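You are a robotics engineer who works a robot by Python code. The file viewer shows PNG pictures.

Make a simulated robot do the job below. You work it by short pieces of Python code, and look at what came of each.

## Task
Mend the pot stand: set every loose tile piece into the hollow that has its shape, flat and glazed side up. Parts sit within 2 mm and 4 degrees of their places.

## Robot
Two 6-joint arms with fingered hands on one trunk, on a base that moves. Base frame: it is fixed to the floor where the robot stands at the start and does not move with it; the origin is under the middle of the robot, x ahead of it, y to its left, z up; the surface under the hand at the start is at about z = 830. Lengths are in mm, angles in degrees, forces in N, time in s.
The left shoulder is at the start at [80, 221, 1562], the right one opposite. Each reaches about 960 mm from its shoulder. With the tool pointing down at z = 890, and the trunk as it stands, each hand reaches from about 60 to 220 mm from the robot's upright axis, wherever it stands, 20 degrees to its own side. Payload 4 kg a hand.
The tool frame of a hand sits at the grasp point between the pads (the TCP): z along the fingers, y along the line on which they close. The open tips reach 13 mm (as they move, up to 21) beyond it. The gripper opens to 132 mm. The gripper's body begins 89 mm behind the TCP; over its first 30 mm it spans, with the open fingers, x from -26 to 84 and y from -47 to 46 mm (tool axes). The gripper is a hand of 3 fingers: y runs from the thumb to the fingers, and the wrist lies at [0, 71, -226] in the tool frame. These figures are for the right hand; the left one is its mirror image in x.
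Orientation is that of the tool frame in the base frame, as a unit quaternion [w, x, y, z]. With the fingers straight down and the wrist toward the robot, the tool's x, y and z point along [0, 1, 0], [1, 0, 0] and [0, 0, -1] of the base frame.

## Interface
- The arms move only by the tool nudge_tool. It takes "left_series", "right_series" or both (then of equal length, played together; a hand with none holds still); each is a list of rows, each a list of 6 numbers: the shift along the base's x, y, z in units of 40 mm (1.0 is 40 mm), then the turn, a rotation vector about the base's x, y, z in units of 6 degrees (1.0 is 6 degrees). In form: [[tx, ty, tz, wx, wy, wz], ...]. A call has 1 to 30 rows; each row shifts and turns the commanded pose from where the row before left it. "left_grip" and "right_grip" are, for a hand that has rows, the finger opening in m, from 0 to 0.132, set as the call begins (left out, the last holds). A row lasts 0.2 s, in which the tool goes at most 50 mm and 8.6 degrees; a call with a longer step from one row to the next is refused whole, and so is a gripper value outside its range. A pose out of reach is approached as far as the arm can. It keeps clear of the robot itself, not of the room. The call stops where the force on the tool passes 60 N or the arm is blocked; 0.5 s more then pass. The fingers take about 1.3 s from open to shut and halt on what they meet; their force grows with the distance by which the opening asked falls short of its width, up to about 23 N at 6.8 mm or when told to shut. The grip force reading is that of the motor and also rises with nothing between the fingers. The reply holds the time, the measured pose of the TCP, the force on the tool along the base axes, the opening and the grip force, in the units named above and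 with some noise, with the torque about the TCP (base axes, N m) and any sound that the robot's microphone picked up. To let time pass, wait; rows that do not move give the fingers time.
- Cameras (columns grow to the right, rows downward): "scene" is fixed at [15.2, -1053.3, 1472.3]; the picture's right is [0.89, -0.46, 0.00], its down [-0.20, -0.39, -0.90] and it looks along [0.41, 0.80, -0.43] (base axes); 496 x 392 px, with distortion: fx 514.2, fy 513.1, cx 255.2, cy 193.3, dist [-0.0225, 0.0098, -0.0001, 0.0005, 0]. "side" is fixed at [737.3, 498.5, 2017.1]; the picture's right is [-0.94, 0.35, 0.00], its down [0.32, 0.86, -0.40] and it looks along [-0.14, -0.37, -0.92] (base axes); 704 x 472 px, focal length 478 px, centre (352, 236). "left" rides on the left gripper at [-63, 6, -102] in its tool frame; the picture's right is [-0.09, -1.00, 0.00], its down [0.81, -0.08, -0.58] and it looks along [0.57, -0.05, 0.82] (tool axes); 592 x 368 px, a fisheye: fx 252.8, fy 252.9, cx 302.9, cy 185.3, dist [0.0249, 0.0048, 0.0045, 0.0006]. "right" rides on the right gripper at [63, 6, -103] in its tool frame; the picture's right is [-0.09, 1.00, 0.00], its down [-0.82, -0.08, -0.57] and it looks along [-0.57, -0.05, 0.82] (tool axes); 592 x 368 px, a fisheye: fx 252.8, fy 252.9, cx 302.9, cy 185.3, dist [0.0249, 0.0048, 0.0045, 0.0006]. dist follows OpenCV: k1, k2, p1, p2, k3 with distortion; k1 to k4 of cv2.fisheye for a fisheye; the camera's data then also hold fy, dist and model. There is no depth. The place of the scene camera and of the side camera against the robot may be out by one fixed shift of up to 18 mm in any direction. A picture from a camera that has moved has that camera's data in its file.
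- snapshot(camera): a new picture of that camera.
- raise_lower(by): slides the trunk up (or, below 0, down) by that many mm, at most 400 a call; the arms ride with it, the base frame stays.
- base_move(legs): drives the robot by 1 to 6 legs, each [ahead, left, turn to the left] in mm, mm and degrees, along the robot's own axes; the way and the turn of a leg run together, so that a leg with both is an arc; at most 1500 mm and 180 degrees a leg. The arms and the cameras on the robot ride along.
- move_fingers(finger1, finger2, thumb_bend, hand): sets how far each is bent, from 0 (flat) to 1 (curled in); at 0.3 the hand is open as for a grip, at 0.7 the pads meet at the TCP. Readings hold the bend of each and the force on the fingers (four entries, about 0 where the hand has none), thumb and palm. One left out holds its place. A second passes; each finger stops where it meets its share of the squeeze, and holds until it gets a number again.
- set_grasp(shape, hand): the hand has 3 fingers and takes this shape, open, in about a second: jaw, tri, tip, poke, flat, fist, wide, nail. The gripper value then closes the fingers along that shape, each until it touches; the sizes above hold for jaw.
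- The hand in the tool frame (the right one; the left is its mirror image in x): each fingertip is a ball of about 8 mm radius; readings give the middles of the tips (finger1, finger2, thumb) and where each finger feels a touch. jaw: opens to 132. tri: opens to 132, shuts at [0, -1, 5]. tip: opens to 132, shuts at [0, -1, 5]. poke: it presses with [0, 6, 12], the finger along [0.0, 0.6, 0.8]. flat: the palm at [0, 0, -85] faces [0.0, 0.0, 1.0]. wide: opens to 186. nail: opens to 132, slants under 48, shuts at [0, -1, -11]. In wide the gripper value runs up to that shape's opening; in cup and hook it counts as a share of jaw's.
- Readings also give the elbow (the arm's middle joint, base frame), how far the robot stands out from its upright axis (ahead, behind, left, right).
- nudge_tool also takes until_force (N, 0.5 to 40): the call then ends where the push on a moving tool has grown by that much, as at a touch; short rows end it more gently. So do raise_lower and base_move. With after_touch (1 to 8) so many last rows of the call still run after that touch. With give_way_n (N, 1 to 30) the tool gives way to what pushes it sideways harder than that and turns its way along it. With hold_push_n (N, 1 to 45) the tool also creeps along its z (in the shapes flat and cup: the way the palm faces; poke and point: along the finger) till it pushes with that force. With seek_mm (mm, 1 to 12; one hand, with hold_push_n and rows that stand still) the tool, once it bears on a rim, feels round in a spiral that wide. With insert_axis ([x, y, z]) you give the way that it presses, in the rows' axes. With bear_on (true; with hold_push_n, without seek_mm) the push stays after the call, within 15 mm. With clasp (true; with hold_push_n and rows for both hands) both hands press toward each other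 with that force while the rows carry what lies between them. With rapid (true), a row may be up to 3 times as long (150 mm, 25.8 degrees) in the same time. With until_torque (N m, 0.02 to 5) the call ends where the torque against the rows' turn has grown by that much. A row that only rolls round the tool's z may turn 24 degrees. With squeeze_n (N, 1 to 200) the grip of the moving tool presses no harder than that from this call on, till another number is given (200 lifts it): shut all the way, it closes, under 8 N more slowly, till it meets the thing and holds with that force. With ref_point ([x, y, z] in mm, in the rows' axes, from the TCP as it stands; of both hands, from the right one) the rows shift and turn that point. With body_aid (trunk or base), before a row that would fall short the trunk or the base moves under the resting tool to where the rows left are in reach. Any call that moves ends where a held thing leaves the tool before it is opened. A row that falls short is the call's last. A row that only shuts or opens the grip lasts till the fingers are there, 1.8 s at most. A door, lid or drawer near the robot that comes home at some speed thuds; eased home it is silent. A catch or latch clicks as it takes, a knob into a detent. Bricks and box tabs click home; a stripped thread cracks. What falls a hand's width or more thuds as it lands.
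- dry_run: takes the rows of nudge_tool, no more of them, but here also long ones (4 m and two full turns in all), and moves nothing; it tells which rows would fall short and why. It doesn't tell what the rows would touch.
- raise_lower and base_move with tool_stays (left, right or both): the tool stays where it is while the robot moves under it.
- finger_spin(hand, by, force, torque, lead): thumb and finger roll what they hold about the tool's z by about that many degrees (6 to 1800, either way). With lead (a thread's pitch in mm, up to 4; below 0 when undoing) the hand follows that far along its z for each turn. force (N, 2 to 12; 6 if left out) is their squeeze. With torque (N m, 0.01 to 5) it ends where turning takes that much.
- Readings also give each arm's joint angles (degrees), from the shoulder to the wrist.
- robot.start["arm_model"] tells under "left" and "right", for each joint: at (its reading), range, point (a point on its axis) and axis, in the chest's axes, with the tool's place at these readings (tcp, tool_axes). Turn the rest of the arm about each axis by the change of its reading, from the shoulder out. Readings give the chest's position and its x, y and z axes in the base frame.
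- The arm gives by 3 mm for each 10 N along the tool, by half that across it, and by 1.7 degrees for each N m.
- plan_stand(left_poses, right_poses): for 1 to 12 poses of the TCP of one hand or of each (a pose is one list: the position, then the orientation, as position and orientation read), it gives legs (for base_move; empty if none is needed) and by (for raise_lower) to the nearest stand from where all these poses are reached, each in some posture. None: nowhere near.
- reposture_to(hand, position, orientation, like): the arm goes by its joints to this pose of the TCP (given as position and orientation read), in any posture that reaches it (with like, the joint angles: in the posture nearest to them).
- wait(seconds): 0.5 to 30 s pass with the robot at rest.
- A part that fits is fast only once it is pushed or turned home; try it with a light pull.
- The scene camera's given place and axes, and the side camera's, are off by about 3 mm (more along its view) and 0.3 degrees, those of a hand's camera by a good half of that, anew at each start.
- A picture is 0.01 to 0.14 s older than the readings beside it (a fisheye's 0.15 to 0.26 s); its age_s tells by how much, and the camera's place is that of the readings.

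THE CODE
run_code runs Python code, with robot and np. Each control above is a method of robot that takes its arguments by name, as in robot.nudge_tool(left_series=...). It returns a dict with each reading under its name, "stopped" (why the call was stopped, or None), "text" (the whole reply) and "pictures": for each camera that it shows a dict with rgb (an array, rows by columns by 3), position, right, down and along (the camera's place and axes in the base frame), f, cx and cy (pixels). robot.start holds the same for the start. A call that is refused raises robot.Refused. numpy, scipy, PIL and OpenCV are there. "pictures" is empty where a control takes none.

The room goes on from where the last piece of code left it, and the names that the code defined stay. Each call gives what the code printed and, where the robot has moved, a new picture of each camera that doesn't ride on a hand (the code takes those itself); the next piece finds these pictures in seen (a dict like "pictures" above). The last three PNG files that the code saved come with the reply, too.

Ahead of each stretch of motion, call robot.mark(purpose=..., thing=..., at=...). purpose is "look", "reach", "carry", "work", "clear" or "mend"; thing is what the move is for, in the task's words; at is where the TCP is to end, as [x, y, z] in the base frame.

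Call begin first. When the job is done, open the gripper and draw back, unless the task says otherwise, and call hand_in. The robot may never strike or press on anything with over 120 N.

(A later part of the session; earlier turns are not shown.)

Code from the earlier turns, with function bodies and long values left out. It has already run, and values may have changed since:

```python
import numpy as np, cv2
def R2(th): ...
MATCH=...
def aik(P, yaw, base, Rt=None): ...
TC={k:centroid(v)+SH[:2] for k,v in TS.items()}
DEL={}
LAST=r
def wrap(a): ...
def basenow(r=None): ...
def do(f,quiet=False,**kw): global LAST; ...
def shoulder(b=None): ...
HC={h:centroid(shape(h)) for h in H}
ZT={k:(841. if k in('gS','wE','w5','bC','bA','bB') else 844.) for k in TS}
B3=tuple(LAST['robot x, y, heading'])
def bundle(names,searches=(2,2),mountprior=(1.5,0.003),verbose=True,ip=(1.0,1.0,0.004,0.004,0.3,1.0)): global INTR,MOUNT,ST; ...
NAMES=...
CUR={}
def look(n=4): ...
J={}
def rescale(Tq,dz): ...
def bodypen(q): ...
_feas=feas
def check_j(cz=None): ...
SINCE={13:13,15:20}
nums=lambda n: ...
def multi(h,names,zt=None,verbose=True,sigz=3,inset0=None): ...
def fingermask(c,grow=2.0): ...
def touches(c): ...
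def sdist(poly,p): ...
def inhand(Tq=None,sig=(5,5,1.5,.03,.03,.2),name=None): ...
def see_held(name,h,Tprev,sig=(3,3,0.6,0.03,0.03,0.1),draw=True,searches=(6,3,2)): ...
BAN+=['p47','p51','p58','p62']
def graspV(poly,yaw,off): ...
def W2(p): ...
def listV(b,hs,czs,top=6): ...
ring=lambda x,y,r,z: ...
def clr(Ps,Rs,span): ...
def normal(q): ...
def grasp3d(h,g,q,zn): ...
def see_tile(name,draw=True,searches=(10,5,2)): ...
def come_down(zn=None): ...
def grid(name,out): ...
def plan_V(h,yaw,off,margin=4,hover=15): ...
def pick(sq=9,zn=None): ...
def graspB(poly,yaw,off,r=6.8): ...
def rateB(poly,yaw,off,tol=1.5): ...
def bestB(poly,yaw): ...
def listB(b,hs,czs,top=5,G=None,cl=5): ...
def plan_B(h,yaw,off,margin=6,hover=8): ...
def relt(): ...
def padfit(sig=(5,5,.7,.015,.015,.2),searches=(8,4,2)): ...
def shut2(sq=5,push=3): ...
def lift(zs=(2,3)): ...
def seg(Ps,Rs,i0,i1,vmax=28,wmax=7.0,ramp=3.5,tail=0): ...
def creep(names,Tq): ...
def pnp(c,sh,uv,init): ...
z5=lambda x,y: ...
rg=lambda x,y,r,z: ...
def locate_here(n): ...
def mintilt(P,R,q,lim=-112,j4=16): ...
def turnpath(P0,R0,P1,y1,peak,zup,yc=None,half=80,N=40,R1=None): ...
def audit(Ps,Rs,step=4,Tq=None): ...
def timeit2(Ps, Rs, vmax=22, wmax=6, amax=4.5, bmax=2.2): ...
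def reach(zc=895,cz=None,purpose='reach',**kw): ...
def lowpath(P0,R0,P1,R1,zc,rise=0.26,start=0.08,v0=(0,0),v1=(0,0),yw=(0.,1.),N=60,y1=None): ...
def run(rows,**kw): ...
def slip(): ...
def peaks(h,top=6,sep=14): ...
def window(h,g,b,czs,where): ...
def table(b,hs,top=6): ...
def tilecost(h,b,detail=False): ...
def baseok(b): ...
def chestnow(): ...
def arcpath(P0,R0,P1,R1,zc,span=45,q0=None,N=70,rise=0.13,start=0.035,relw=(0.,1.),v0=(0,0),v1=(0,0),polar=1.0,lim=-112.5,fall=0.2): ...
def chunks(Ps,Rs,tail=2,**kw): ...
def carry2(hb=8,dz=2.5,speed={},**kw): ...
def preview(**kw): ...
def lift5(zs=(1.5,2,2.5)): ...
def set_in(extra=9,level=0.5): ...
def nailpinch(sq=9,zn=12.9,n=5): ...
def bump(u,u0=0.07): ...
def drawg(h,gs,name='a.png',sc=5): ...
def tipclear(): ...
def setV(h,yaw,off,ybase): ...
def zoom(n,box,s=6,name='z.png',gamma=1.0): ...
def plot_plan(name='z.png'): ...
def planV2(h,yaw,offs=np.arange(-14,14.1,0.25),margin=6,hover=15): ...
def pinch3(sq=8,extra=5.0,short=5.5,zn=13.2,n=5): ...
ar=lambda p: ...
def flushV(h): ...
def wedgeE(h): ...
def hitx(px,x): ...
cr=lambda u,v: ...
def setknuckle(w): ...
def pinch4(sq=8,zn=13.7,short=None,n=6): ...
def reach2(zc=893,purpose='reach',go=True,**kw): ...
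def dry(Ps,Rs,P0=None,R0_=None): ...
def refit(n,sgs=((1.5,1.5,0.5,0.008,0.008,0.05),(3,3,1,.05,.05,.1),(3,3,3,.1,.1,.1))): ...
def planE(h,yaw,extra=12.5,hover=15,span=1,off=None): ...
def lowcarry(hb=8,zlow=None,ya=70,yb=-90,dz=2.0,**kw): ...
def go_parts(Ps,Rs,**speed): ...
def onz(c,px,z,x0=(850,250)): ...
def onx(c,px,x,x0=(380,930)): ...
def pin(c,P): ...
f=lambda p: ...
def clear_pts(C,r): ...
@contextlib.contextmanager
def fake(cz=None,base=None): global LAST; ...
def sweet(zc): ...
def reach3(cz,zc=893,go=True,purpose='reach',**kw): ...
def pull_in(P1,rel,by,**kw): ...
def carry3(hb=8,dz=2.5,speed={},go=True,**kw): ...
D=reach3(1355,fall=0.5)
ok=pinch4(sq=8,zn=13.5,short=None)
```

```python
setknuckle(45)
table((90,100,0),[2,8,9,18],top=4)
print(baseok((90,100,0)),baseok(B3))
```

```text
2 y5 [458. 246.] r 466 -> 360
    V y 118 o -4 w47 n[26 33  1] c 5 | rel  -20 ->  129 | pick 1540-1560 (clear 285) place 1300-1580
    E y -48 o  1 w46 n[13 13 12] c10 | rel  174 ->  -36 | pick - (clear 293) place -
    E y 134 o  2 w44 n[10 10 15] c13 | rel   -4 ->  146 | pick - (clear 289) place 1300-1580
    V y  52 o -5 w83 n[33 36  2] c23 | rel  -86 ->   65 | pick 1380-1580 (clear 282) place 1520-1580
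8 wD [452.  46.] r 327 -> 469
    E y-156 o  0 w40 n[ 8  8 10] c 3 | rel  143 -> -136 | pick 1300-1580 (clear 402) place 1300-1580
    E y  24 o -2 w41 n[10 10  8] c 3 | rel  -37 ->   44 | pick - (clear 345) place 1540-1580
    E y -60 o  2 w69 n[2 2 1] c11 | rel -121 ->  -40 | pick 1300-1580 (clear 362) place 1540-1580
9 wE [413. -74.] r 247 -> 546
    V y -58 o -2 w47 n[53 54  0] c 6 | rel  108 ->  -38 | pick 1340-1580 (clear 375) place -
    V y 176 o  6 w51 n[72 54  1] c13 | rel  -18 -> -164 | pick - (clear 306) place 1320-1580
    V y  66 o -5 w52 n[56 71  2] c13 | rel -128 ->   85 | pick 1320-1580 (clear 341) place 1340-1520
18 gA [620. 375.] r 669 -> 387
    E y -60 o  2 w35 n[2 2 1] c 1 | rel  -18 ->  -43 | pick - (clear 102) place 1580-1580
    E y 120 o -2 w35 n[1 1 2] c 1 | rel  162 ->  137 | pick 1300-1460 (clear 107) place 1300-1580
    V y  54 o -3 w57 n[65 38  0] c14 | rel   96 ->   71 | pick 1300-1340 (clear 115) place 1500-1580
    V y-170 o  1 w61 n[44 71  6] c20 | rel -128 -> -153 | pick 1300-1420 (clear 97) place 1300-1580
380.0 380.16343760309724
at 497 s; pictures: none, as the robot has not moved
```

```python
import time
OPT=[(2,118.6,0),(2,-49,6),(2,131,6),(8,25,0),(8,-155,0),(9,-58.2,0),(9,67.6,4),(9,175.3,4),(18,-60,0),(18,120,0),(18,53.6,8)]
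PPs=[];YY=[]
for h,y,c in OPT:
    k=MATCH[h][0]
    for p,yy in (([*TC[k],ZT[k]+11],y-DEL[h]),([*TC[k],ZT[k]+28],y-DEL[h]),([*HC[h],868],y),([*HC[h],883],y)): PPs.append(p); YY.append(yy)
PPs=np.array(PPs,float); YY=np.array(YY,float); t0=time.time(); out=[]
CZ2=np.arange(1400,1581,15)
for hd in (-20,-10,0,10,20,26,35,45):
    bxm=380-(baseok((0,0,hd)))
    for bx in (bxm,bxm-40,bxm-80,bxm-120):
        for by in range(-80,341,30):
            b=(bx,by,hd); S=shoulder((*b,0)); az=np.degrees(np.arctan2(PPs[:,1]-S[1],PPs[:,0]-S[0])); rel=wrap(YY-az).reshape(-1,4)
            C=np.full((len(CZ2),len(OPT)),99.)
            for j,cz in enumerate(CZ2):
                F=_feas(PPs,YY,(*b,cz),5).reshape(-1,4).all(1)
                cross=rel[:,0]*rel[:,2]<0
                C[j]=np.where(F&(~cross|(cz>=1478)),np.array([o[2] for o in OPT])+abs(rel[:,0]-rel[:,2])/60+1.5*cross,99)
            T=np.stack([C[:,[i for i,o in enumerate(OPT) if o[0]==h]].min(1) for h in (2,8,9,18)],1)
            one=T.sum(1); j=one.argmin(); out.append((one[j],T.min(0).sum(),round(bx),by,hd,CZ2[j],T[j].round(1).tolist()))
    if time.time()-t0>100: break
print(time.time()-t0)
for o in sorted(out)[:14]: print(np.round(o[:2],1),o[2:])
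print()
for o in sorted(out,key=lambda o:o[1])[:8]: print(np.round(o[:2],1),o[2:])
```

```text
15.965658903121948
[109.1  14.4] (31, 10, 45, np.int64(1535), [99.0, 6.0, 3.9, 0.2])
[109.2 109.2] (31, 40, 45, np.int64(1520), [99.0, 6.0, 4.0, 0.2])
[109.3  14.4] (30, 40, 35, np.int64(1520), [99.0, 6.0, 3.9, 0.3])
[109.3 109.3] (30, 70, 35, np.int64(1505), [99.0, 6.1, 4.0, 0.2])
[109.4  14.5] (37, 70, 26, np.int64(1505), [99.0, 6.1, 4.0, 0.3])
[109.4  14.5] (-9, 10, 45, np.int64(1505), [99.0, 6.1, 4.0, 0.3])
[109.4  14.5] (45, 70, 20, np.int64(1505), [99.0, 6.1, 3.9, 0.4])
[109.4 109.4] (31, 70, 45, np.int64(1505), [99.0, 6.1, 4.2, 0.1])
[109.4  14.6] (37, 100, 26, np.int64(1490), [99.0, 6.1, 4.1, 0.3])
[109.9  11.2] (31, -50, 45, np.int64(1565), [4.1, 3.1, 3.7, 99.0])
[112.6  11.2] (31, -80, 45, np.int64(1535), [4.1, 5.9, 3.7, 99.0])
[112.7  11.1] (30, -50, 35, np.int64(1520), [4.0, 6.0, 3.7, 99.0])
[112.8  11.1] (37, -20, 26, np.int64(1520), [4.0, 6.0, 3.7, 99.0])
[112.8  11.1] (-9, -80, 45, np.int64(1520), [4.0, 6.1, 3.8, 99.0])

[112.8  11.1] (37, -20, 26, np.int64(1520), [4.0, 6.0, 3.7, 99.0])
[112.7  11.1] (30, -50, 35, np.int64(1520), [4.0, 6.0, 3.7, 99.0])
[112.8  11.1] (-9, -80, 45, np.int64(1520), [4.0, 6.1, 3.8, 99.0])
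[112.8  11.2] (45, 10, 20, np.int64(1520), [4.0, 6.1, 3.8, 99.0])
[112.6  11.2] (31, -80, 45, np.int64(1535), [4.1, 5.9, 3.7, 99.0])
[118.2  11.2] (64, 40, 10, np.int64(1520), [4.0, 6.1, 9.2, 99.0])
[118.2  11.2] (-3, 10, 26, np.int64(1520), [3.9, 6.1, 9.1, 99.0])
[118.2  11.2] (-10, -20, 35, np.int64(1535), [4.0, 6.1, 9.2, 99.0])
at 497 s; pictures: none, as the robot has not moved
```

```python
def show_opts(b,opts):
    for h,y in opts:
        k=MATCH[h][0]; S=shoulder(b); s=''
        for nm,p,yy in (('pick',[*TC[k],ZT[k]+12],y-DEL[h]),('hov',[*TC[k],ZT[k]+28],y-DEL[h]),('place',[*HC[h],868],y),('over',[*HC[h],883],y)):
            q,ok,E,W=aik(np.array(p,float),yy,b); rel=wrap(yy-np.degrees(np.arctan2(p[1]-S[1],p[0]-S[0])))
            s+=' | %s rel %4.0f J1 %3.0f J4 %3.0f J6 %4.0f J7 %4.0f%s b%.0f'%(nm,rel,q[0],q[3],q[5],q[6],'' if ok else ' FAR',bodypen(q))
        print('  ',k,y,s)
for b in ((37,100,25.9,1500),(37,70,25.9,1500),(37,40,25.9,1505)):
    print(b); show_opts(b,[(18,120),(8,-155),(9,-58.2),(9,67.6)])
for b in ((37,0,25.9,1505),(37,-20,25.9,1505),(37,-40,25.9,1505),(37,-60,25.9,1500),(37,-20,25.9,1520)):
    print(b); show_opts(b,[(2,118.6),(8,-155),(8,25),(9,-58.2),(18,120)])
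```

```text
(37, 100, 25.9, 1500)
   gA 120  | pick rel  163 J1 -23 J4  51 J6  -42 J7 -151 b0 | hov rel  163 J1 -23 J4  56 J6  -45 J7 -153 b0 | place rel  147 J1  46 J4 101 J6  -62 J7 -133 b0 | over rel  147 J1  46 J4 103 J6  -64 J7 -134 b0
   wD -155  | pick rel  151 J1  -7 J4 111 J6  -56 J7 -131 b0 | hov rel  151 J1  -7 J4 114 J6  -58 J7 -133 b0 | place rel -126 J1  62 J4  83 J6  -72 J7  113 b0 | over rel -126 J1  62 J4  86 J6  -74 J7  114 b0
   wE -58.2  | pick rel  121 J1   9 J4 113 J6  -77 J7  -94 b1 | hov rel  121 J1   9 J4 116 J6  -79 J7  -96 b1 | place rel  -32 J1  56 J4  12 J6  -98 J7   25 FAR b0 | over rel  -32 J1  56 J4  28 J6 -107 J7   28 b0
   wE 67.6  | pick rel -113 J1  49 J4 112 J6  -83 J7   88 b9 | hov rel -113 J1  49 J4 115 J6  -85 J7   90 b10 | place rel   94 J1  45 J4  54 J6  -86 J7  -82 b0 | over rel   94 J1  45 J4  58 J6  -88 J7  -84 b0
(37, 70, 25.9, 1500)
   gA 120  | pick rel  161 J1 -25 J4  41 J6  -39 J7 -147 b0 | hov rel  161 J1 -25 J4  47 J6  -43 J7 -149 b0 | place rel  142 J1  40 J4 102 J6  -64 J7 -128 b0 | over rel  142 J1  40 J4 105 J6  -66 J7 -129 b0
   wD -155  | pick rel  145 J1 -14 J4 110 J6  -60 J7 -126 b0 | hov rel  145 J1 -14 J4 113 J6  -62 J7 -127 b0 | place rel -130 J1  59 J4  87 J6  -70 J7  116 b0 | over rel -130 J1  59 J4  89 J6  -72 J7  118 b0
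   wE -58.2  | pick rel  113 J1   1 J4 112 J6  -83 J7  -88 b0 | hov rel  113 J1   1 J4 115 J6  -85 J7  -90 b0 | place rel  -35 J1  53 J4  32 J6 -106 J7   30 b0 | over rel  -35 J1  53 J4  38 J6 -111 J7   32 b0
   wE 67.6  | pick rel -121 J1  40 J4 113 J6  -77 J7   94 b11 | hov rel -121 J1  40 J4 116 J6  -79 J7   96 b11 | place rel   91 J1  42 J4  57 J6  -88 J7  -80 b0 | over rel   91 J1  42 J4  61 J6  -91 J7  -82 b0
(37, 40, 25.9, 1505)
   gA 120  | pick rel  160 J1 -27 J4  20 J6  -30 J7 -136 b0 | hov rel  160 J1 -27 J4  32 J6  -37 J7 -142 b0 | place rel  138 J1  35 J4 102 J6  -66 J7 -122 b0 | over rel  138 J1  35 J4 105 J6  -68 J7 -123 b0
   wD -155  | pick rel  140 J1 -19 J4 107 J6  -63 J7 -120 b0 | hov rel  140 J1 -19 J4 110 J6  -65 J7 -122 b0 | place rel -133 J1  55 J4  88 J6  -68 J7  119 b0 | over rel -133 J1  55 J4  91 J6  -70 J7  120 b0
   wE -58.2  | pick rel  105 J1  -7 J4 110 J6  -88 J7  -83 b0 | hov rel  105 J1  -7 J4 113 J6  -90 J7  -84 b0 | place rel  -38 J1  51 J4  38 J6 -108 J7   34 b0 | over rel  -38 J1  51 J4  44 J6 -111 J7   35 b0
   wE 67.6  | pick rel -129 J1  30 J4 112 J6  -70 J7  101 b11 | hov rel -129 J1  30 J4 115 J6  -72 J7  103 b12 | place rel   88 J1  38 J4  59 J6  -90 J7  -77 b0 | over rel   88 J1  38 J4  62 J6  -93 J7  -79 b0
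(37, 0, 25.9, 1505)
   y5 118.6  | pick rel  -26 J1 -29 J4  46 J6 -113 J7   24 b0 | hov rel  -26 J1 -29 J4  51 J6 -117 J7   25 b0 | place rel  125 J1  20 J4 104 J6  -75 J7 -108 b0 | over rel  125 J1  20 J4 107 J6  -77 J7 -109 b0
   wD -155  | pick rel  134 J1 -25 J4 103 J6  -67 J7 -116 b0 | hov rel  134 J1 -25 J4 106 J6  -69 J7 -117 b0 | place rel -138 J1  50 J4  92 J6  -65 J7  124 b0 | over rel -138 J1  50 J4  94 J6  -67 J7  126 b0
   wD 25  | pick rel  -46 J1  -7 J4  89 J6 -119 J7   45 b0 | hov rel  -46 J1  -7 J4  92 J6 -121 J7   46 b0 | place rel   42 J1  37 J4  70 J6 -118 J7  -41 b0 | over rel   42 J1  37 J4  73 J6 -120 J7  -43 b0
   wE -58.2  | pick rel   95 J1 -15 J4 107 J6  -94 J7  -77 b0 | hov rel   95 J1 -15 J4 110 J6  -96 J7  -79 b0 | place rel  -42 J1  47 J4  46 J6 -109 J7   39 b0 | over rel  -42 J1  47 J4  50 J6 -112 J7   40 b0
   gA 120  | pick rel  157 J1 -29 J4  12 J6  -29 J7 -129 FAR b0 | hov rel  157 J1 -29 J4  12 J6  -30 J7 -131 FAR b0 | place rel  132 J1  27 J4 102 J6  -71 J7 -115 b0 | over rel  132 J1  27 J4 105 J6  -73 J7 -117 b0
(37, -20, 25.9, 1505)
   y5 118.6  | pick rel  -27 J1 -30 J4  38 J6 -110 J7   24 b0 | hov rel  -27 J1 -30 J4  44 J6 -114 J7   25 b0 | place rel  121 J1  16 J4 104 J6  -78 J7 -105 b0 | over rel  121 J1  16 J4 107 J6  -80 J7 -106 b0
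   wD -155  | pick rel  132 J1 -27 J4 101 J6  -69 J7 -114 b0 | hov rel  132 J1 -27 J4 104 J6  -71 J7 -116 b0 | place rel -141 J1  47 J4  93 J6  -64 J7  127 b0 | over rel -141 J1  47 J4  95 J6  -66 J7  128 b0
   wD 25  | pick rel  -48 J1  -9 J4  87 J6 -118 J7   47 b0 | hov rel  -48 J1  -9 J4  90 J6 -120 J7   49 b0 | place rel   39 J1  34 J4  71 J6 -119 J7  -39 b0 | over rel   39 J1  34 J4  74 J6 -121 J7  -40 b0
   wE -58.2  | pick rel   90 J1 -19 J4 106 J6  -97 J7  -75 b0 | hov rel   90 J1 -19 J4 109 J6  -99 J7  -76 b0 | place rel  -44 J1  45 J4  49 J6 -110 J7   41 b0 | over rel  -44 J1  45 J4  53 J6 -113 J7   43 b0
   gA 120  | pick rel  156 J1 -30 J4  12 J6  -30 J7 -129 FAR b0 | hov rel  156 J1 -30 J4  12 J6  -31 J7 -130 FAR b0 | place rel  128 J1  24 J4 102 J6  -73 J7 -112 b0 | over rel  128 J1  24 J4 105 J6  -75 J7 -113 b0
(37, -40, 25.9, 1505)
   y5 118.6  | pick rel  -28 J1 -32 J4  26 J6 -104 J7   24 b0 | hov rel  -28 J1 -32 J4  35 J6 -110 J7   25 b0 | place rel  117 J1  12 J4 104 J6  -80 J7 -102 b0 | over rel  117 J1  12 J4 106 J6  -82 J7 -103 b0
   wD -155  | pick rel  129 J1 -30 J4  99 J6  -71 J7 -112 b0 | hov rel  129 J1 -30 J4 102 J6  -73 J7 -114 b0 | place rel -144 J1  44 J4  94 J6  -62 J7  130 b0 | over rel -144 J1  44 J4  97 J6  -65 J7  131 b0
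   wD 25  | pick rel  -51 J1 -12 J4  85 J6 -116 J7   49 b0 | hov rel  -51 J1 -12 J4  88 J6 -119 J7   51 b0 | place rel   36 J1  32 J4  72 J6 -120 J7  -37 b0 | over rel   36 J1  32 J4  75 J6 -123 J7  -38 b0
   wE -58.2  | pick rel   86 J1 -22 J4 104 J6  -99 J7  -72 b0 | hov rel   86 J1 -22 J4 107 J6 -101 J7  -74 b0 | place rel  -47 J1  43 J4  51 J6 -110 J7   43 b0 | over rel  -47 J1  43 J4  55 J6 -112 J7   45 b0
   gA 120  | pick rel  155 J1 -31 J4  12 J6  -31 J7 -128 FAR b0 | hov rel  155 J1 -31 J4  12 J6  -32 J7 -129 FAR b0 | place rel  125 J1  20 J4 102 J6  -75 J7 -109 b0 | over rel  125 J1  20 J4 105 J6  -77 J7 -110 b0
(37, -60, 25.9, 1500)
   y5 118.6  | pick rel  -29 J1 -33 J4  12 J6  -98 J7   23 FAR b0 | hov rel  -29 J1 -33 J4  23 J6 -104 J7   25 b0 | place rel  114 J1   8 J4 104 J6  -84 J7  -99 b0 | over rel  114 J1   8 J4 106 J6  -85 J7 -101 b0
   wD -155  | pick rel  127 J1 -32 J4  98 J6  -73 J7 -111 b0 | hov rel  127 J1 -32 J4 100 J6  -75 J7 -113 b0 | place rel -147 J1  41 J4  96 J6  -62 J7  133 b0 | over rel -147 J1  41 J4  98 J6  -64 J7  135 b0
   wD 25  | pick rel  -53 J1 -14 J4  83 J6 -116 J7   52 b0 | hov rel  -53 J1 -14 J4  86 J6 -118 J7   53 b0 | place rel   33 J1  30 J4  73 J6 -122 J7  -34 b0 | over rel   33 J1  30 J4  76 J6 -124 J7  -36 b0
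   wE -58.2  | pick rel   83 J1 -25 J4 103 J6 -102 J7  -71 b0 | hov rel   83 J1 -25 J4 106 J6 -104 J7  -73 b0 | place rel  -49 J1  41 J4  54 J6 -110 J7   46 b0 | over rel  -49 J1  41 J4  58 J6 -113 J7   48 b0
   gA 120  | pick rel  155 J1 -32 J4  12 J6  -32 J7 -128 FAR b0 | hov rel  155 J1 -32 J4  12 J6  -33 J7 -129 FAR b0 | place rel  122 J1  16 J4 103 J6  -78 J7 -106 b0 | over rel  122 J1  16 J4 105 J6  -80 J7 -108 b0
(37, -20, 25.9, 1520)
   y5 118.6  | pick rel  -27 J1 -30 J4  31 J6 -105 J7   23 b0 | hov rel  -27 J1 -30 J4  38 J6 -110 J7   24 b0 | place rel  121 J1  16 J4 101 J6  -76 J7 -103 b0 | over rel  121 J1  16 J4 104 J6  -78 J7 -105 b0
   wD -155  | pick rel  132 J1 -27 J4  98 J6  -67 J7 -112 b0 | hov rel  132 J1 -27 J4 101 J6  -69 J7 -114 b0 | place rel -141 J1  47 J4  90 J6  -62 J7  125 b0 | over rel -141 J1  47 J4  93 J6  -64 J7  127 b0
   wD 25  | pick rel  -48 J1  -9 J4  84 J6 -115 J7   46 b0 | hov rel  -48 J1  -9 J4  87 J6 -118 J7   47 b0 | place rel   39 J1  34 J4  68 J6 -117 J7  -38 b0 | over rel   39 J1  34 J4  71 J6 -119 J7  -39 b0
   wE -58.2  | pick rel   90 J1 -19 J4 103 J6  -95 J7  -73 b0 | hov rel   90 J1 -19 J4 106 J6  -97 J7  -75 b0 | place rel  -44 J1  45 J4  44 J6 -106 J7   40 b0 | over rel  -44 J1  45 J4  49 J6 -110 J7   41 b0
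   gA 120  | pick rel  156 J1 -30 J4  12 J6  -29 J7 -128 FAR b0 | hov rel  156 J1 -30 J4  12 J6  -30 J7 -129 FAR b0 | place rel  128 J1  24 J4 100 J6  -71 J7 -110 b0 | over rel  128 J1  24 J4 102 J6  -73 J7 -112 b0
at 497 s; pictures: none, as the robot has not moved
```

```python
setknuckle(18); J['usetouch']=False; J['cl']=6
pull_in([735,165,872],108,165,rise=0.3,polar=0.3); J['cl']=8
```

```text
arc rel 129->108 tilt 0 err 0.0001 clear 10 at 0.00 body 0 Jmin [   4.   23.    0.   32.  -40.  -97. -116.] Jmax [  10.   52.    0.   85.  -35.  -64. -110.]
[[874.0, 288.0, 858.0], [873.0, 286.0, 861.0], [864.0, 278.0, 868.0], [849.0, 264.0, 872.0], [830.0, 247.0, 872.0], [809.0, 228.0, 872.0], [788.0, 209.0, 872.0], [768.0, 192.0, 872.0], [751.0, 178.0, 872.0], [739.0, 168.0, 872.0], [735.0, 165.0, 872.0]]
after raise True [ 10.  24.   0.  56. -41. -76. -92.]
t 500.2 stop None p [733.8, 163.1, 871.2] q [-0.005, -0.232, 0.973, -0.002] F [0.7, 0.0, -0.6] w 17.8 gf 8.4
  tips [[12.1, 16.8, 5.6], [-12.5, 15.9, 4.8], [0.3, -16.7, 4.2]] ff [3.0, 2.8, 0.0, 0.0, 5.7, 0.0] touch [[16.8, 16.5, 13.5], [-7.1, 13.5, 13.9], [5.5, -18.3, 14.0]] chest 1355.7
t 503.4 stop None p [734.1, 162.7, 870.9] q [-0.005, -0.232, 0.973, -0.002] F [0.0, -0.6, -0.1] w 17.8 gf 8.2
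  tips [[12.1, 16.8, 5.6], [-12.5, 15.9, 4.8], [0.3, -16.7, 4.2]] ff [2.9, 2.7, 0.0, 0.0, 5.5, 0.1] touch [[15.7, 16.2, 14.6], [-6.6, 13.1, 13.9], [5.5, -17.7, 14.1]] chest 1520.0
   rel [[3.6, -0.6, 9.0], [5.9, -2.8, 9.1], [5.2, -1.0, 9.9]] ff [2.9 2.7 5.5]
held d [-0.1 -0.1  0.3] [ 0.1 -0.1  0.1] top z under tips [14.8 14.7 14.9] [20 14 33 37] mad 0.13 touch off [ 0.2 -0.7 -0.4]
[[-32.9, -14.9, 14.8], [-37.6, 9.9, 14.6], [29.5, 16.5, 14.8], [34.5, -21.7, 15.1]]
at 503 s; pictures: scene, side, c.png
```

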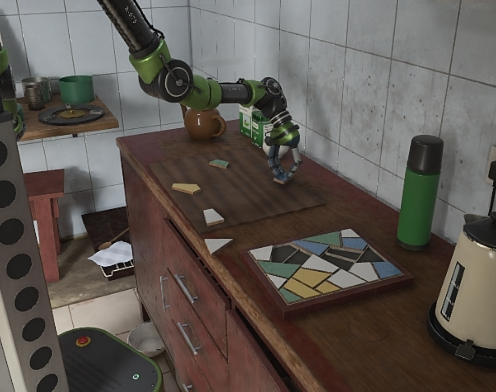

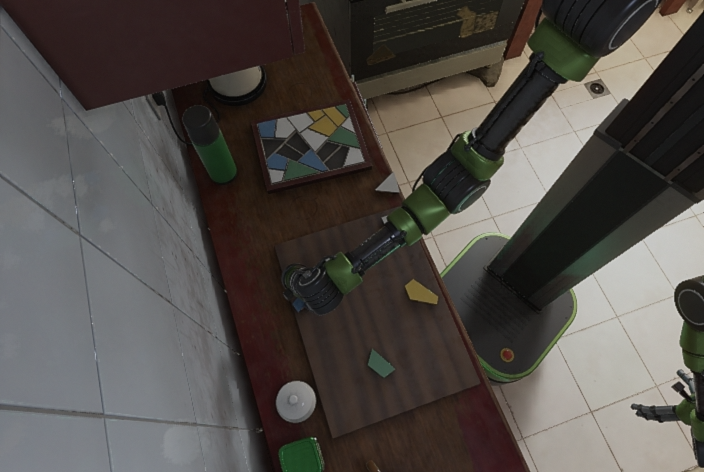

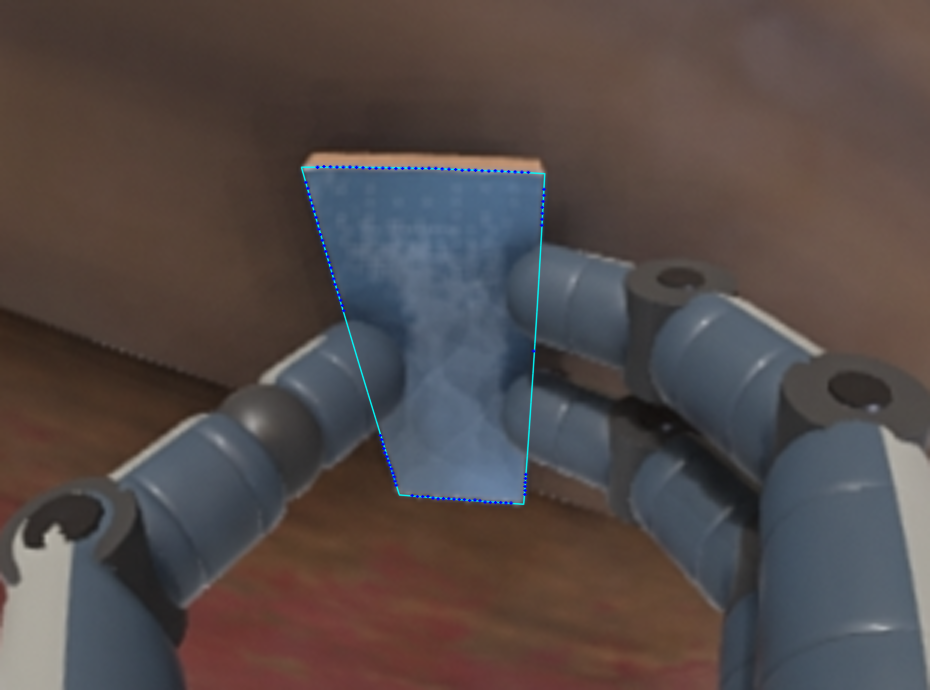

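```python
J['Tq']=rescale(J['Tq'],-0.6)
carry3(rise=0.3)
```

```text
arc rel 108->-102 tilt 1 err 0.0001 clear 53 at 0.67 body 0 Jmin [  10.   24.    0.   21.  -41. -106.  -92.] Jmax [ 72.  45.   0.  56.  41. -76.  86.]
[[734.0, 164.0, 872.0], [734.0, 158.0, 875.0], [734.0, 130.0, 881.0], [731.0, 83.0, 884.0], [726.0, 25.0, 884.0], [715.0, -39.0, 885.0], [695.0, -102.0, 885.0], [671.0, -159.0, 884.0], [655.0, -210.0, 884.0], [647.0, -248.0, 883.0], [643.0, -263.0, 882.0]] [21, 22]
t 508.8 stop None p [710.0, -59.1, 883.7] q [0.006, 0.801, 0.599, 0.005] F [-0.8, 0.0, -0.6] w 17.8 gf 8.0
  tips [[12.1, 16.8, 5.6], [-12.5, 15.9, 4.8], [0.3, -16.7, 4.2]] ff [2.9, 2.5, 0.0, 0.0, 5.5, 0.0] touch [[15.4, 16.0, 13.5], [-7.5, 12.6, 13.9], [5.1, -18.0, 13.5]] chest 1519.9
t 513.4 stop None p [643.9, -263.5, 881.8] q [0.004, 0.902, -0.431, -0.001] F [-0.3, 0.2, -0.5] w 17.7 gf 7.8
  tips [[12.1, 16.8, 5.6], [-12.5, 15.9, 4.8], [0.3, -16.7, 4.2]] ff [2.7, 2.7, 0.0, 0.0, 5.4, 0.1] touch [[16.0, 16.2, 13.8], [-7.5, 13.7, 13.9], [5.3, -17.6, 13.1]] chest 1520.7
   rel [[3.9, -0.6, 8.2], [5.0, -2.2, 9.1], [5.0, -0.9, 8.9]] ff [2.7 2.7 5.4]
p199 in hand d [0.02 0.22 0.02] [0.  0.  0.1] [ 1 11 33 19] mad 0.11 ztool 14.2 | cam [-1.6 -0.7  0. ] 268 476 mad 0.28
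   need [0.7  0.19] dyaw 0.09 tilt [ 0.6 -0.3] hb [9.  9.2 8.5 8.3] gaps [1.5 0.7 1.8 2.1] tcp [ 642.9 -263.   882.3] ff [2.7 2.7 5.4]
at 513 s; pictures: scene, side, a.png
```

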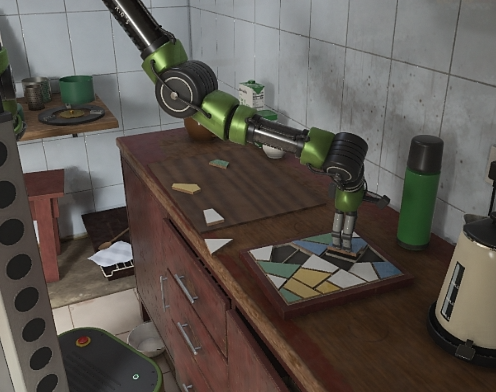

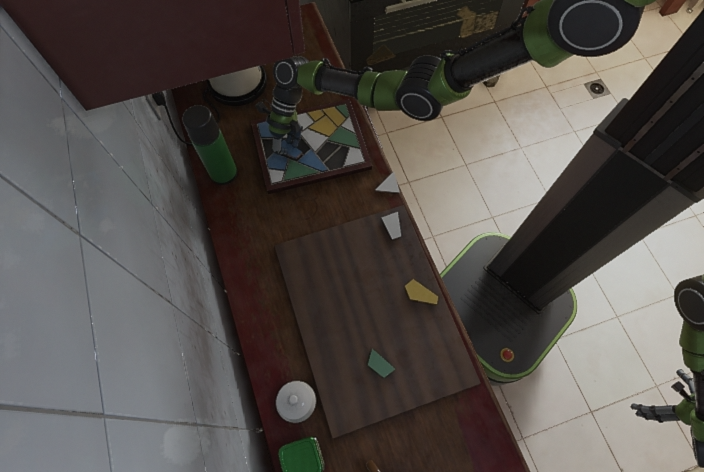

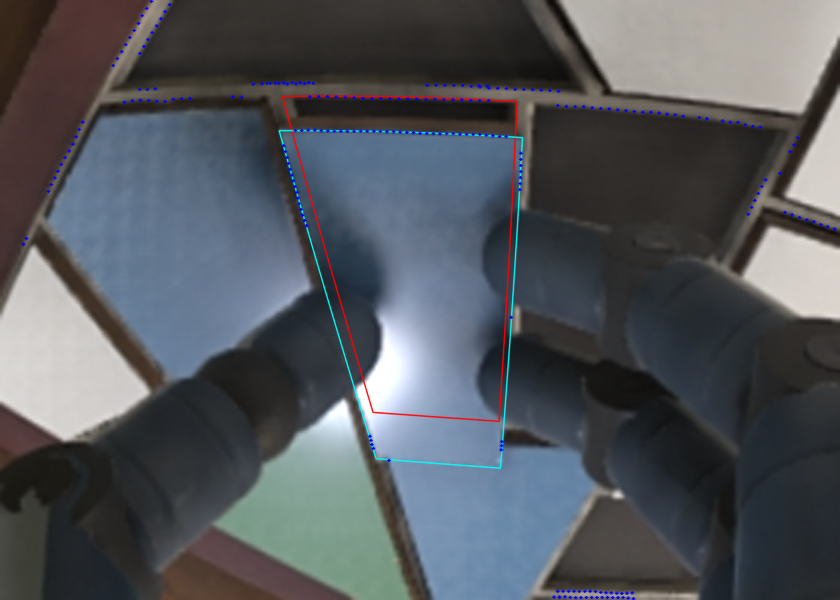

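```python
d=set_in(extra=10,level=0.6)
```

```text
p200 in hand d [ 0.03 -0.03 -0.01] [ 0.  0. -0.] [ 1 13 33 21] mad 0.10 ztool 14.2 | cam [ 0.  -0.7  0.4] 219 485 mad 0.26
   need [ 0.33 -0.23] dyaw 0.21 tilt [ 0.1 -0.1] hb [2.  2.  1.8 1.8] gaps [1.3 1.2 1.9 1.5] tcp [ 643.1 -262.5  875.4] ff [2.7 2.8 5.5]
   cmd [ 0.56  0.27 -6.68 -0.2  -0.35  0.09] got [ 0.16  0.51 -6.87]
p201 in hand d [ 0.03 -0.03  0.1 ] [-0.1  0.3  0. ] [19 13 33 21] mad 0.12 ztool 14.3 | cam [-0.4 -0.2 -0.4] 217 498 mad 0.27
   need [0.07 0.19] dyaw 0.27 tilt [-0.   0.2] hb [-2.8 -2.7 -2.6 -2.6] gaps [1.7 1.1 1.4 1.6] tcp [ 643.2 -262.8  871. ] ff [2.7 2.7 5.5]
   sunk got [ 0.19 -0.37 -4.47]
t 517.9 stop None p [643.6, -263.7, 879.7] q [0.0, 0.902, -0.432, 0.002] F [0.9, -0.1, 1.1] w 27.1 gf 0.1
  tips [[11.7, 21.2, 4.8], [-12.2, 21.1, 5.2], [0.5, -21.9, 4.4]] ff [0.1, 0.1, 0.1, 0.0, 0.0, 0.0] touch None chest 1520.7
p202 H7 free: d [ 0.06 -0.3   0.17] [ 0.3  0.3 -0.3] res 0.15 | flat: d [ 0.03 -0.27] yaw -0.4 res 0.16 [19 48 33 35] | ribs 254 492 mad 0.24
at 518 s; pictures: scene, side, a.png, b.png
```

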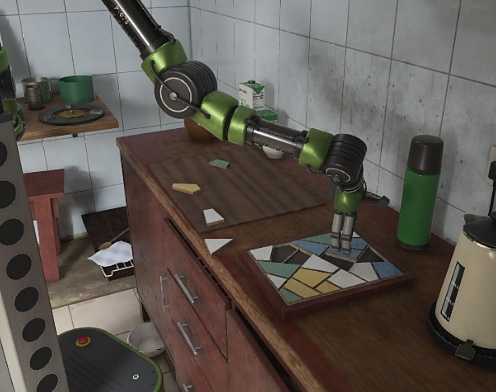

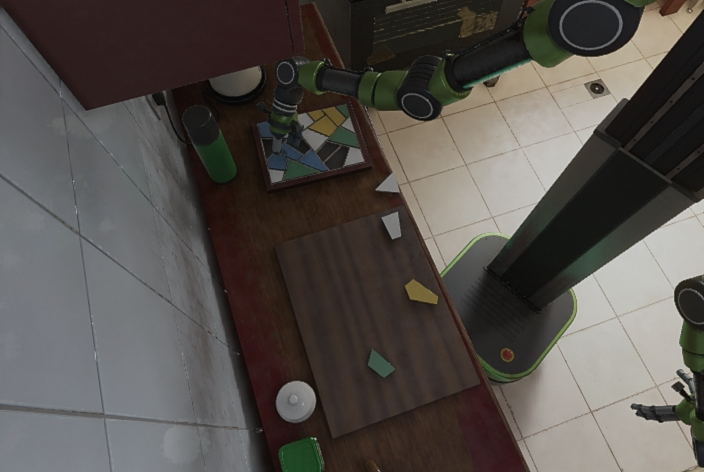

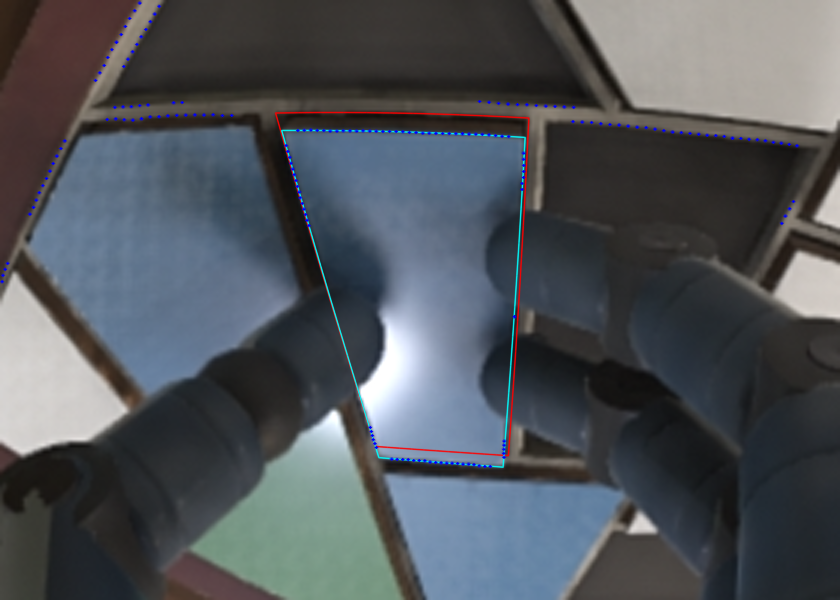

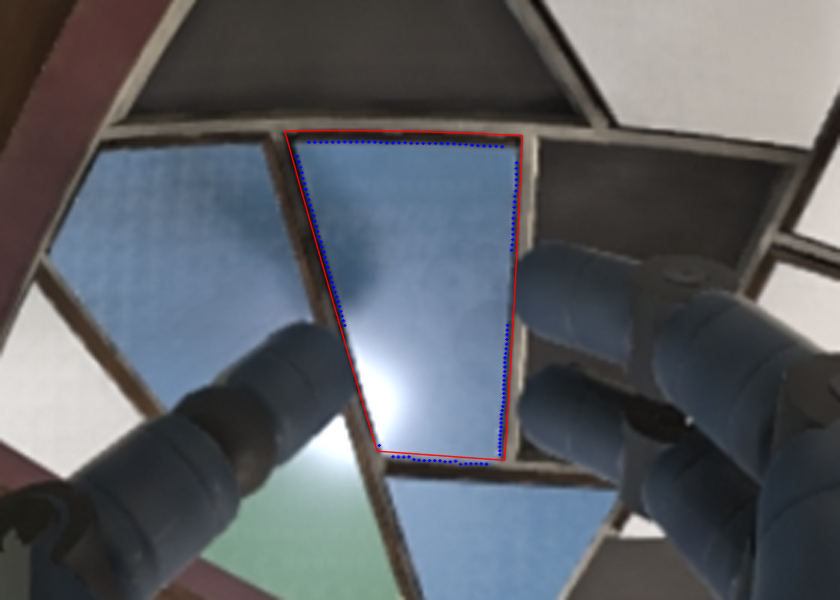

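```python
show_opts((37,90,25.9,1520.7),[(18,120)])
def drive(x,y,stay=True):
    b=basenow(); d=R2(np.radians(b[2])).T@(np.array([x,y])-b[:2]); kw=dict(tool_stays='right') if stay else {}
    r=do(robot.base_move,legs=[[float(d[0]),float(d[1]),0.0]],**kw); print(basenow(),baseok(basenow())); return r
planE(18,120,hover=15)
robot.mark(purpose='reach',thing=NAMES[J['k']],at=(J['hover'][0]-[0,0,15]).round().tolist())
r=drive(36,90)
tipclear(); check_j(); _=preview(); _=reach2(go=False)
```

```text
gA 120  | pick rel  163 J1 -24 J4  41 J6  -36 J7 -147 b0 | hov rel  163 J1 -24 J4  47 J6  -40 J7 -149 b0 | place rel  145 J1  44 J4  97 J6  -60 J7 -129 b0 | over rel  145 J1  44 J4 100 J6  -62 J7 -131 b0
gA yaw 120.0 off -1.0 w 35.2 ang 2 worst 2 ds 0.6 com 2.8 nang [1. 1. 2.] edges [0, 0, 2] cost 3
open 30.7
t 521.8 stop None p [643.8, -263.1, 879.6] q [0.001, 0.902, -0.432, 0.002] F [0.4, 0.1, 0.6] w 27.1 gf 0.1
  tips [[11.7, 21.2, 4.8], [-12.2, 21.1, 5.2], [0.5, -21.9, 4.4]] ff [0.1, 0.1, 0.1, 0.1, 0.0, 0.1] touch None chest 1521.0
(37.0, 92.4, 26.0, 1521.0) 380.26984467696826
tips to other tiles []
  hover True [ -24.   29.   -0.   48.  -20.  -40. -150.] clear 113 body 0
  pick True [ -24.   31.   -0.   42.  -21.  -37. -147.] clear 111 body 0
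  over True [  44.  -10.    0.  100.  -29.  -61. -131.] clear 214 body 0
  place True [  44.   -9.    0.   97.  -30.  -59. -129.] clear 214 body 0
arc rel 163->146 tilt 0 err 0.0001 clear 91 at 0.09 body 0 Jmin [ -24.  -10.   -0.   42.  -30.  -62. -150.] Jmax [  43.   32.   -0.   99.  -19.  -37. -130.]
True [25]
arc rel -117->163 tilt 1 err 0.0001 clear 14 at 0.22 body 0 Jmin [ -24.   11.    0.   20.  -41. -107. -149.] Jmax [ 57.  47.   0.  77.  40. -40. 104.]
True 45 [[644.0, -263.0, 880.0], [662.0, -248.0, 893.0], [716.0, -178.0, 893.0], [735.0, -52.0, 893.0], [710.0, 90.0, 893.0], [673.0, 224.0, 893.0], [638.0, 333.0, 889.0], [619.0, 376.0, 873.0]]
at 522 s; pictures: scene, side
```

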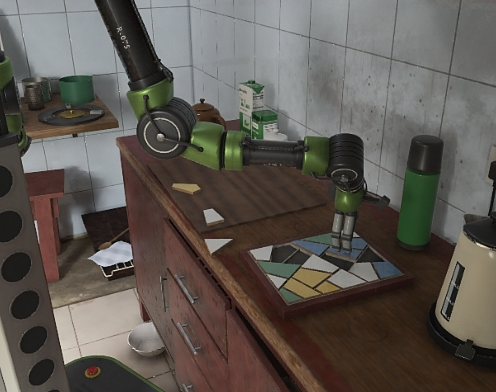

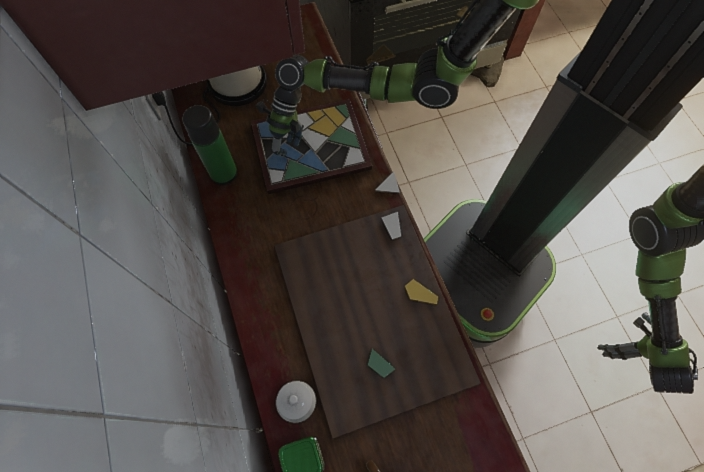

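```python
J['cl']=25
q,m=reach2(zc=892,v0=(-25,8)); J['cl']=8
```

```text
arc rel -117->163 tilt 1 err 0.0001 clear 19 at 0.22 body 0 Jmin [ -24.   10.    0.   20.  -41. -107. -149.] Jmax [ 57.  47.   0.  79.  40. -40. 104.]
False 45 [[644.0, -263.0, 880.0], [641.0, -241.0, 892.0], [702.0, -173.0, 892.0], [734.0, -52.0, 892.0], [709.0, 90.0, 892.0], [672.0, 224.0, 892.0], [638.0, 332.0, 888.0], [619.0, 376.0, 873.0]]
Traceback (most recent call last):
  File "code261", line 2, in <module>
    q,m=reach2(zc=892,v0=(-25,8)); J['cl']=8
        ~~~~~~^^^^^^^^^^^^^^^^^^^
  File "code226", line 22, in reach2
    if not J['arcok']: raise RuntimeError('arc not ok')
                       ^^^^^^^^^^^^^^^^^^^^^^^^^^^^^^^^
RuntimeError: arc not ok
at 522 s; pictures: none, as the robot has not moved
```

```python
for kw in (dict(relw=(0.1,1.0)),dict(relw=(0.0,0.999)),dict(relw=(0.05,1.0),v0=(-15,5))):
    _=reach2(zc=892,go=False,**kw)
```

```text
arc rel -117->163 tilt 1 err 0.0001 clear 37 at 0.17 body 0 Jmin [ -24.   11.    0.   19.  -41. -106. -150.] Jmax [ 57.  47.   0.  78.  40. -40. 105.]
True 46 [[644.0, -263.0, 880.0], [658.0, -247.0, 892.0], [704.0, -175.0, 892.0], [733.0, -52.0, 892.0], [709.0, 90.0, 892.0], [672.0, 224.0, 892.0], [638.0, 332.0, 888.0], [619.0, 376.0, 873.0]]
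arc rel -117->163 tilt 1 err 0.0001 clear 31 at 0.15 body 0 Jmin [ -24.   11.    0.   19.  -40. -107. -150.] Jmax [ 57.  47.   0.  78.  40. -40. 105.]
True 45 [[644.0, -263.0, 880.0], [659.0, -247.0, 892.0], [708.0, -176.0, 892.0], [734.0, -52.0, 892.0], [710.0, 90.0, 892.0], [676.0, 226.0, 892.0], [639.0, 334.0, 888.0], [619.0, 376.0, 873.0]]
arc rel -117->163 tilt 1 err 0.0001 clear 42 at 0.17 body 0 Jmin [ -24.   10.    0.   19.  -41. -106. -150.] Jmax [ 57.  47.   0.  80.  40. -40. 105.]
True 46 [[644.0, -263.0, 880.0], [646.0, -243.0, 892.0], [698.0, -173.0, 892.0], [734.0, -52.0, 892.0], [710.0, 90.0, 892.0], [674.0, 225.0, 892.0], [638.0, 333.0, 888.0], [619.0, 376.0, 873.0]]
at 522 s; pictures: none, as the robot has not moved
```

```python
q,m=reach2(zc=892,relw=(0.1,1.0)); J['cl']=8
```

```text
arc rel -117->163 tilt 1 err 0.0001 clear 37 at 0.17 body 0 Jmin [ -24.   11.    0.   19.  -41. -106. -150.] Jmax [ 57.  47.   0.  78.  40. -40. 105.]
True 46 [[644.0, -263.0, 880.0], [658.0, -247.0, 892.0], [704.0, -175.0, 892.0], [733.0, -52.0, 892.0], [709.0, 90.0, 892.0], [672.0, 224.0, 892.0], [638.0, 332.0, 888.0], [619.0, 376.0, 873.0]]
t 527.8 stop None p [715.2, 71.1, 892.5] q [0.005, 0.416, 0.909, 0.006] F [-1.3, 0.2, 0.0] w 30.9 gf 0.0
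  tips [[11.3, 23.0, 4.2], [-12.1, 23.7, 5.0], [0.1, -24.0, 4.6]] ff [0.1, 0.0, 0.0, 0.0, 0.1, 0.1] touch None chest 1520.1
t 533.4 stop None p [619.4, 372.6, 871.7] q [0.0, 0.865, -0.502, 0.002] F [-0.3, -0.2, -0.7] w 30.9 gf 0.1
  tips [[11.3, 23.0, 4.2], [-12.1, 23.7, 5.0], [0.1, -24.0, 4.6]] ff [0.0, 0.0, 0.0, 0.1, 0.1, 0.1] touch None chest 1520.1
tile gA d [-0.2 -0.9  1. ] rot [ 0.   0.  -0.2] [46 34 29 28] mad 0.12
[[-34.3, 13.8, 27.4], [37.5, 15.7, 27.4], [21.6, -20.7, 27.4], [-25.9, -18.9, 27.4]]
at 533 s; pictures: scene, side, a.png
```

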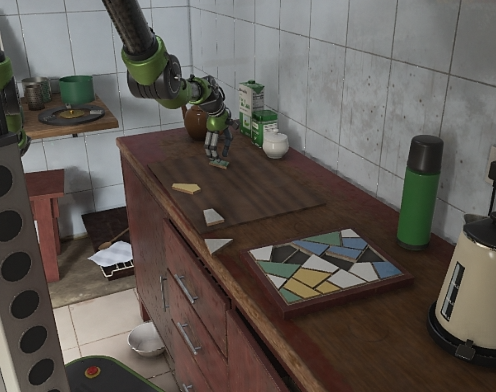

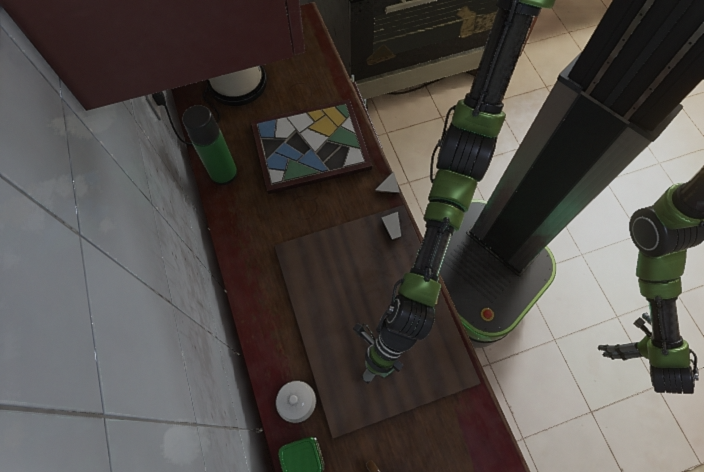

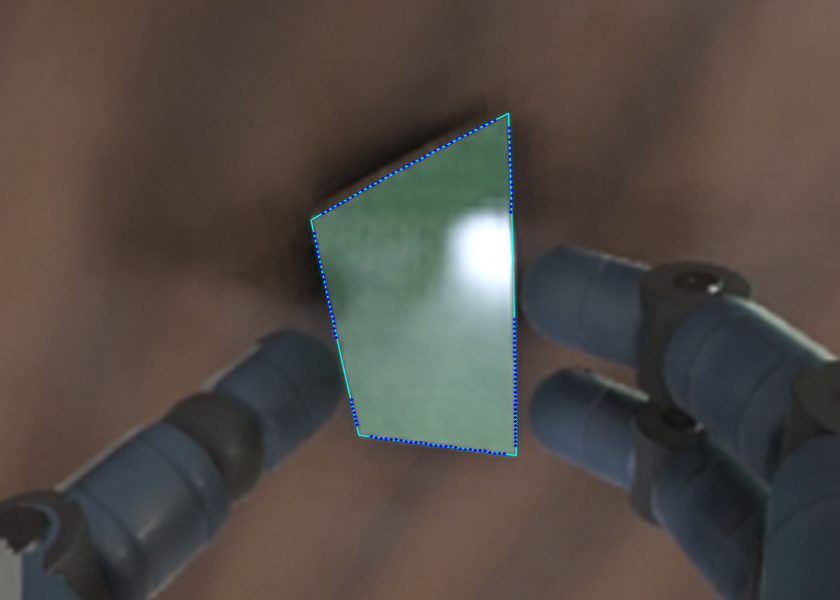

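```python
ok=pinch4(sq=8,zn=13.2,short=None)
if ok:
    robot.mark(purpose='carry',thing=NAMES[J['k']],at=np.r_[J['g']['mid'],868].round().tolist()); ok=lift5(); print(J['Tq'].round(1).tolist())
    if ok and np.ptp(J['Tq'][:,2])<1.8 and LAST['right_finger_force']>5:
        J['usetouch']=False; J['Tq']=rescale(J['Tq'],-max(0,min(0.7,J['Tq'][:,2].mean()-13.9))); setknuckle(20); carry3(polar=0.3)
```

```text
down d [0.3 1.6 1. ] [0.  0.  0.1] z 14.16 [30 34 29 28] mad 0.14 ff [0.0, 0.0, 0.0, 0.0, 0.0, 0.1] z read 858.0
held d [ 0.1  1.1 -0.7] [-0.  -0.  -0.1] top z under tips [12.5 12.5 12.5] [32 34 27 28] mad 0.11 touch off []
t 536.8 stop None p [620.5, 374.9, 859.1] q [0.002, 0.865, -0.502, 0.002] F [0.8, -0.4, 0.1] w 22.1 gf 8.2
  tips [[11.7, 18.2, 5.5], [-11.8, 17.4, 4.9], [-0.6, -18.3, 2.6]] ff [2.7, 3.1, 0.0, 0.0, 4.6, 0.0] touch [[14.5, 15.9, 13.2], [-8.1, 15.8, 13.2], [5.0, -18.9, 12.8]] chest 1520.1
   rel [[2.8, -2.3, 7.7], [3.7, -1.6, 8.3], [5.6, -0.6, 10.2]] ff [2.7 3.1 4.6]
   meanF [-0.58, -0.38, 2.11]
held d [-0.1 -1.1 -0.2] [0. 0. 0.] top z under tips [13.8 13.8 13.8] [18 34 12 28] mad 0.15 touch off [-0.8 -0.4  0.5]
[[-33.7, 14.8, 13.8], [38.0, 16.6, 13.8], [22.1, -19.8, 13.8], [-25.4, -17.9, 13.8]]
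nails engaged True
t 537.9 stop None p [619.2, 374.3, 864.9] q [0.0, 0.865, -0.502, 0.002] F [0.2, -1.0, -0.9] w 22.1 gf 7.9
  tips [[11.7, 18.2, 5.5], [-11.8, 17.4, 4.9], [-0.6, -18.3, 2.6]] ff [2.5, 2.6, 0.0, 0.0, 4.5, 0.0] touch [[14.7, 17.6, 12.6], [-6.8, 15.6, 12.6], [5.3, -18.7, 13.3]] chest 1520.1
   rel [[3.0, -0.6, 7.1], [5.0, -1.8, 7.7], [5.9, -0.4, 10.7]] ff [2.5 2.6 4.5]
held d [ 0.1  0.1 -0. ] [0.3 0.1 0.1] top z under tips [13.9 13.9 13.7] [17 34 12 28] mad 0.11 touch off [ 0.7 -0.7  0.4]
holding True
[[-33.7, 14.8, 14.0], [38.1, 16.8, 13.8], [22.2, -19.6, 13.6], [-25.3, -17.8, 13.8]]
arc rel 163->146 tilt 0 err 0.0001 clear 115 at 0.04 body 0 Jmin [ -24.  -10.    0.   45.  -29.  -61. -151.] Jmax [  44.   30.    0.  101.  -19.  -39. -131.]
[[618.0, 375.0, 866.0], [619.0, 367.0, 881.0], [623.0, 326.0, 884.0], [626.0, 258.0, 884.0], [624.0, 172.0, 884.0], [615.0, 77.0, 884.0], [600.0, -18.0, 884.0], [581.0, -104.0, 884.0], [562.0, -171.0, 884.0], [548.0, -215.0, 882.0], [543.0, -231.0, 881.0]] [24]
t 543.7 stop None p [543.3, -231.8, 880.2] q [-0.001, -0.259, 0.966, 0.0] F [-0.1, 0.2, -1.4] w 22.2 gf 7.7
  tips [[11.7, 18.2, 5.5], [-11.8, 17.4, 4.9], [-0.6, -18.3, 2.6]] ff [2.0, 2.3, 0.1, 0.0, 4.1, 0.0] touch [[16.2, 17.2, 13.7], [-6.6, 15.7, 12.7], [4.4, -19.2, 13.1]] chest 1521.5
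   rel [[4.5, -1.0, 8.2], [5.2, -1.7, 7.8], [5.0, -0.9, 10.5]] ff [2.  2.3 4.1]
p208 in hand d [0.09 0.12 0.03] [-0.  -0.1 -0. ] [16 34 16 28] mad 0.14 ztool 13.8 | cam [-0.3 -1.7  1. ] 49 691 mad 0.31
   need [-0.95 -0.05] dyaw -0.06 tilt [-0.2  0.1] hb [8.7 8.6 8.7 8.8] gaps [2.  2.2 1.1 0.7] tcp [ 543.9 -231.3  881.9] ff [2.  2.3 4.1]
at 544 s; pictures: scene, side, c.png, a.png
```

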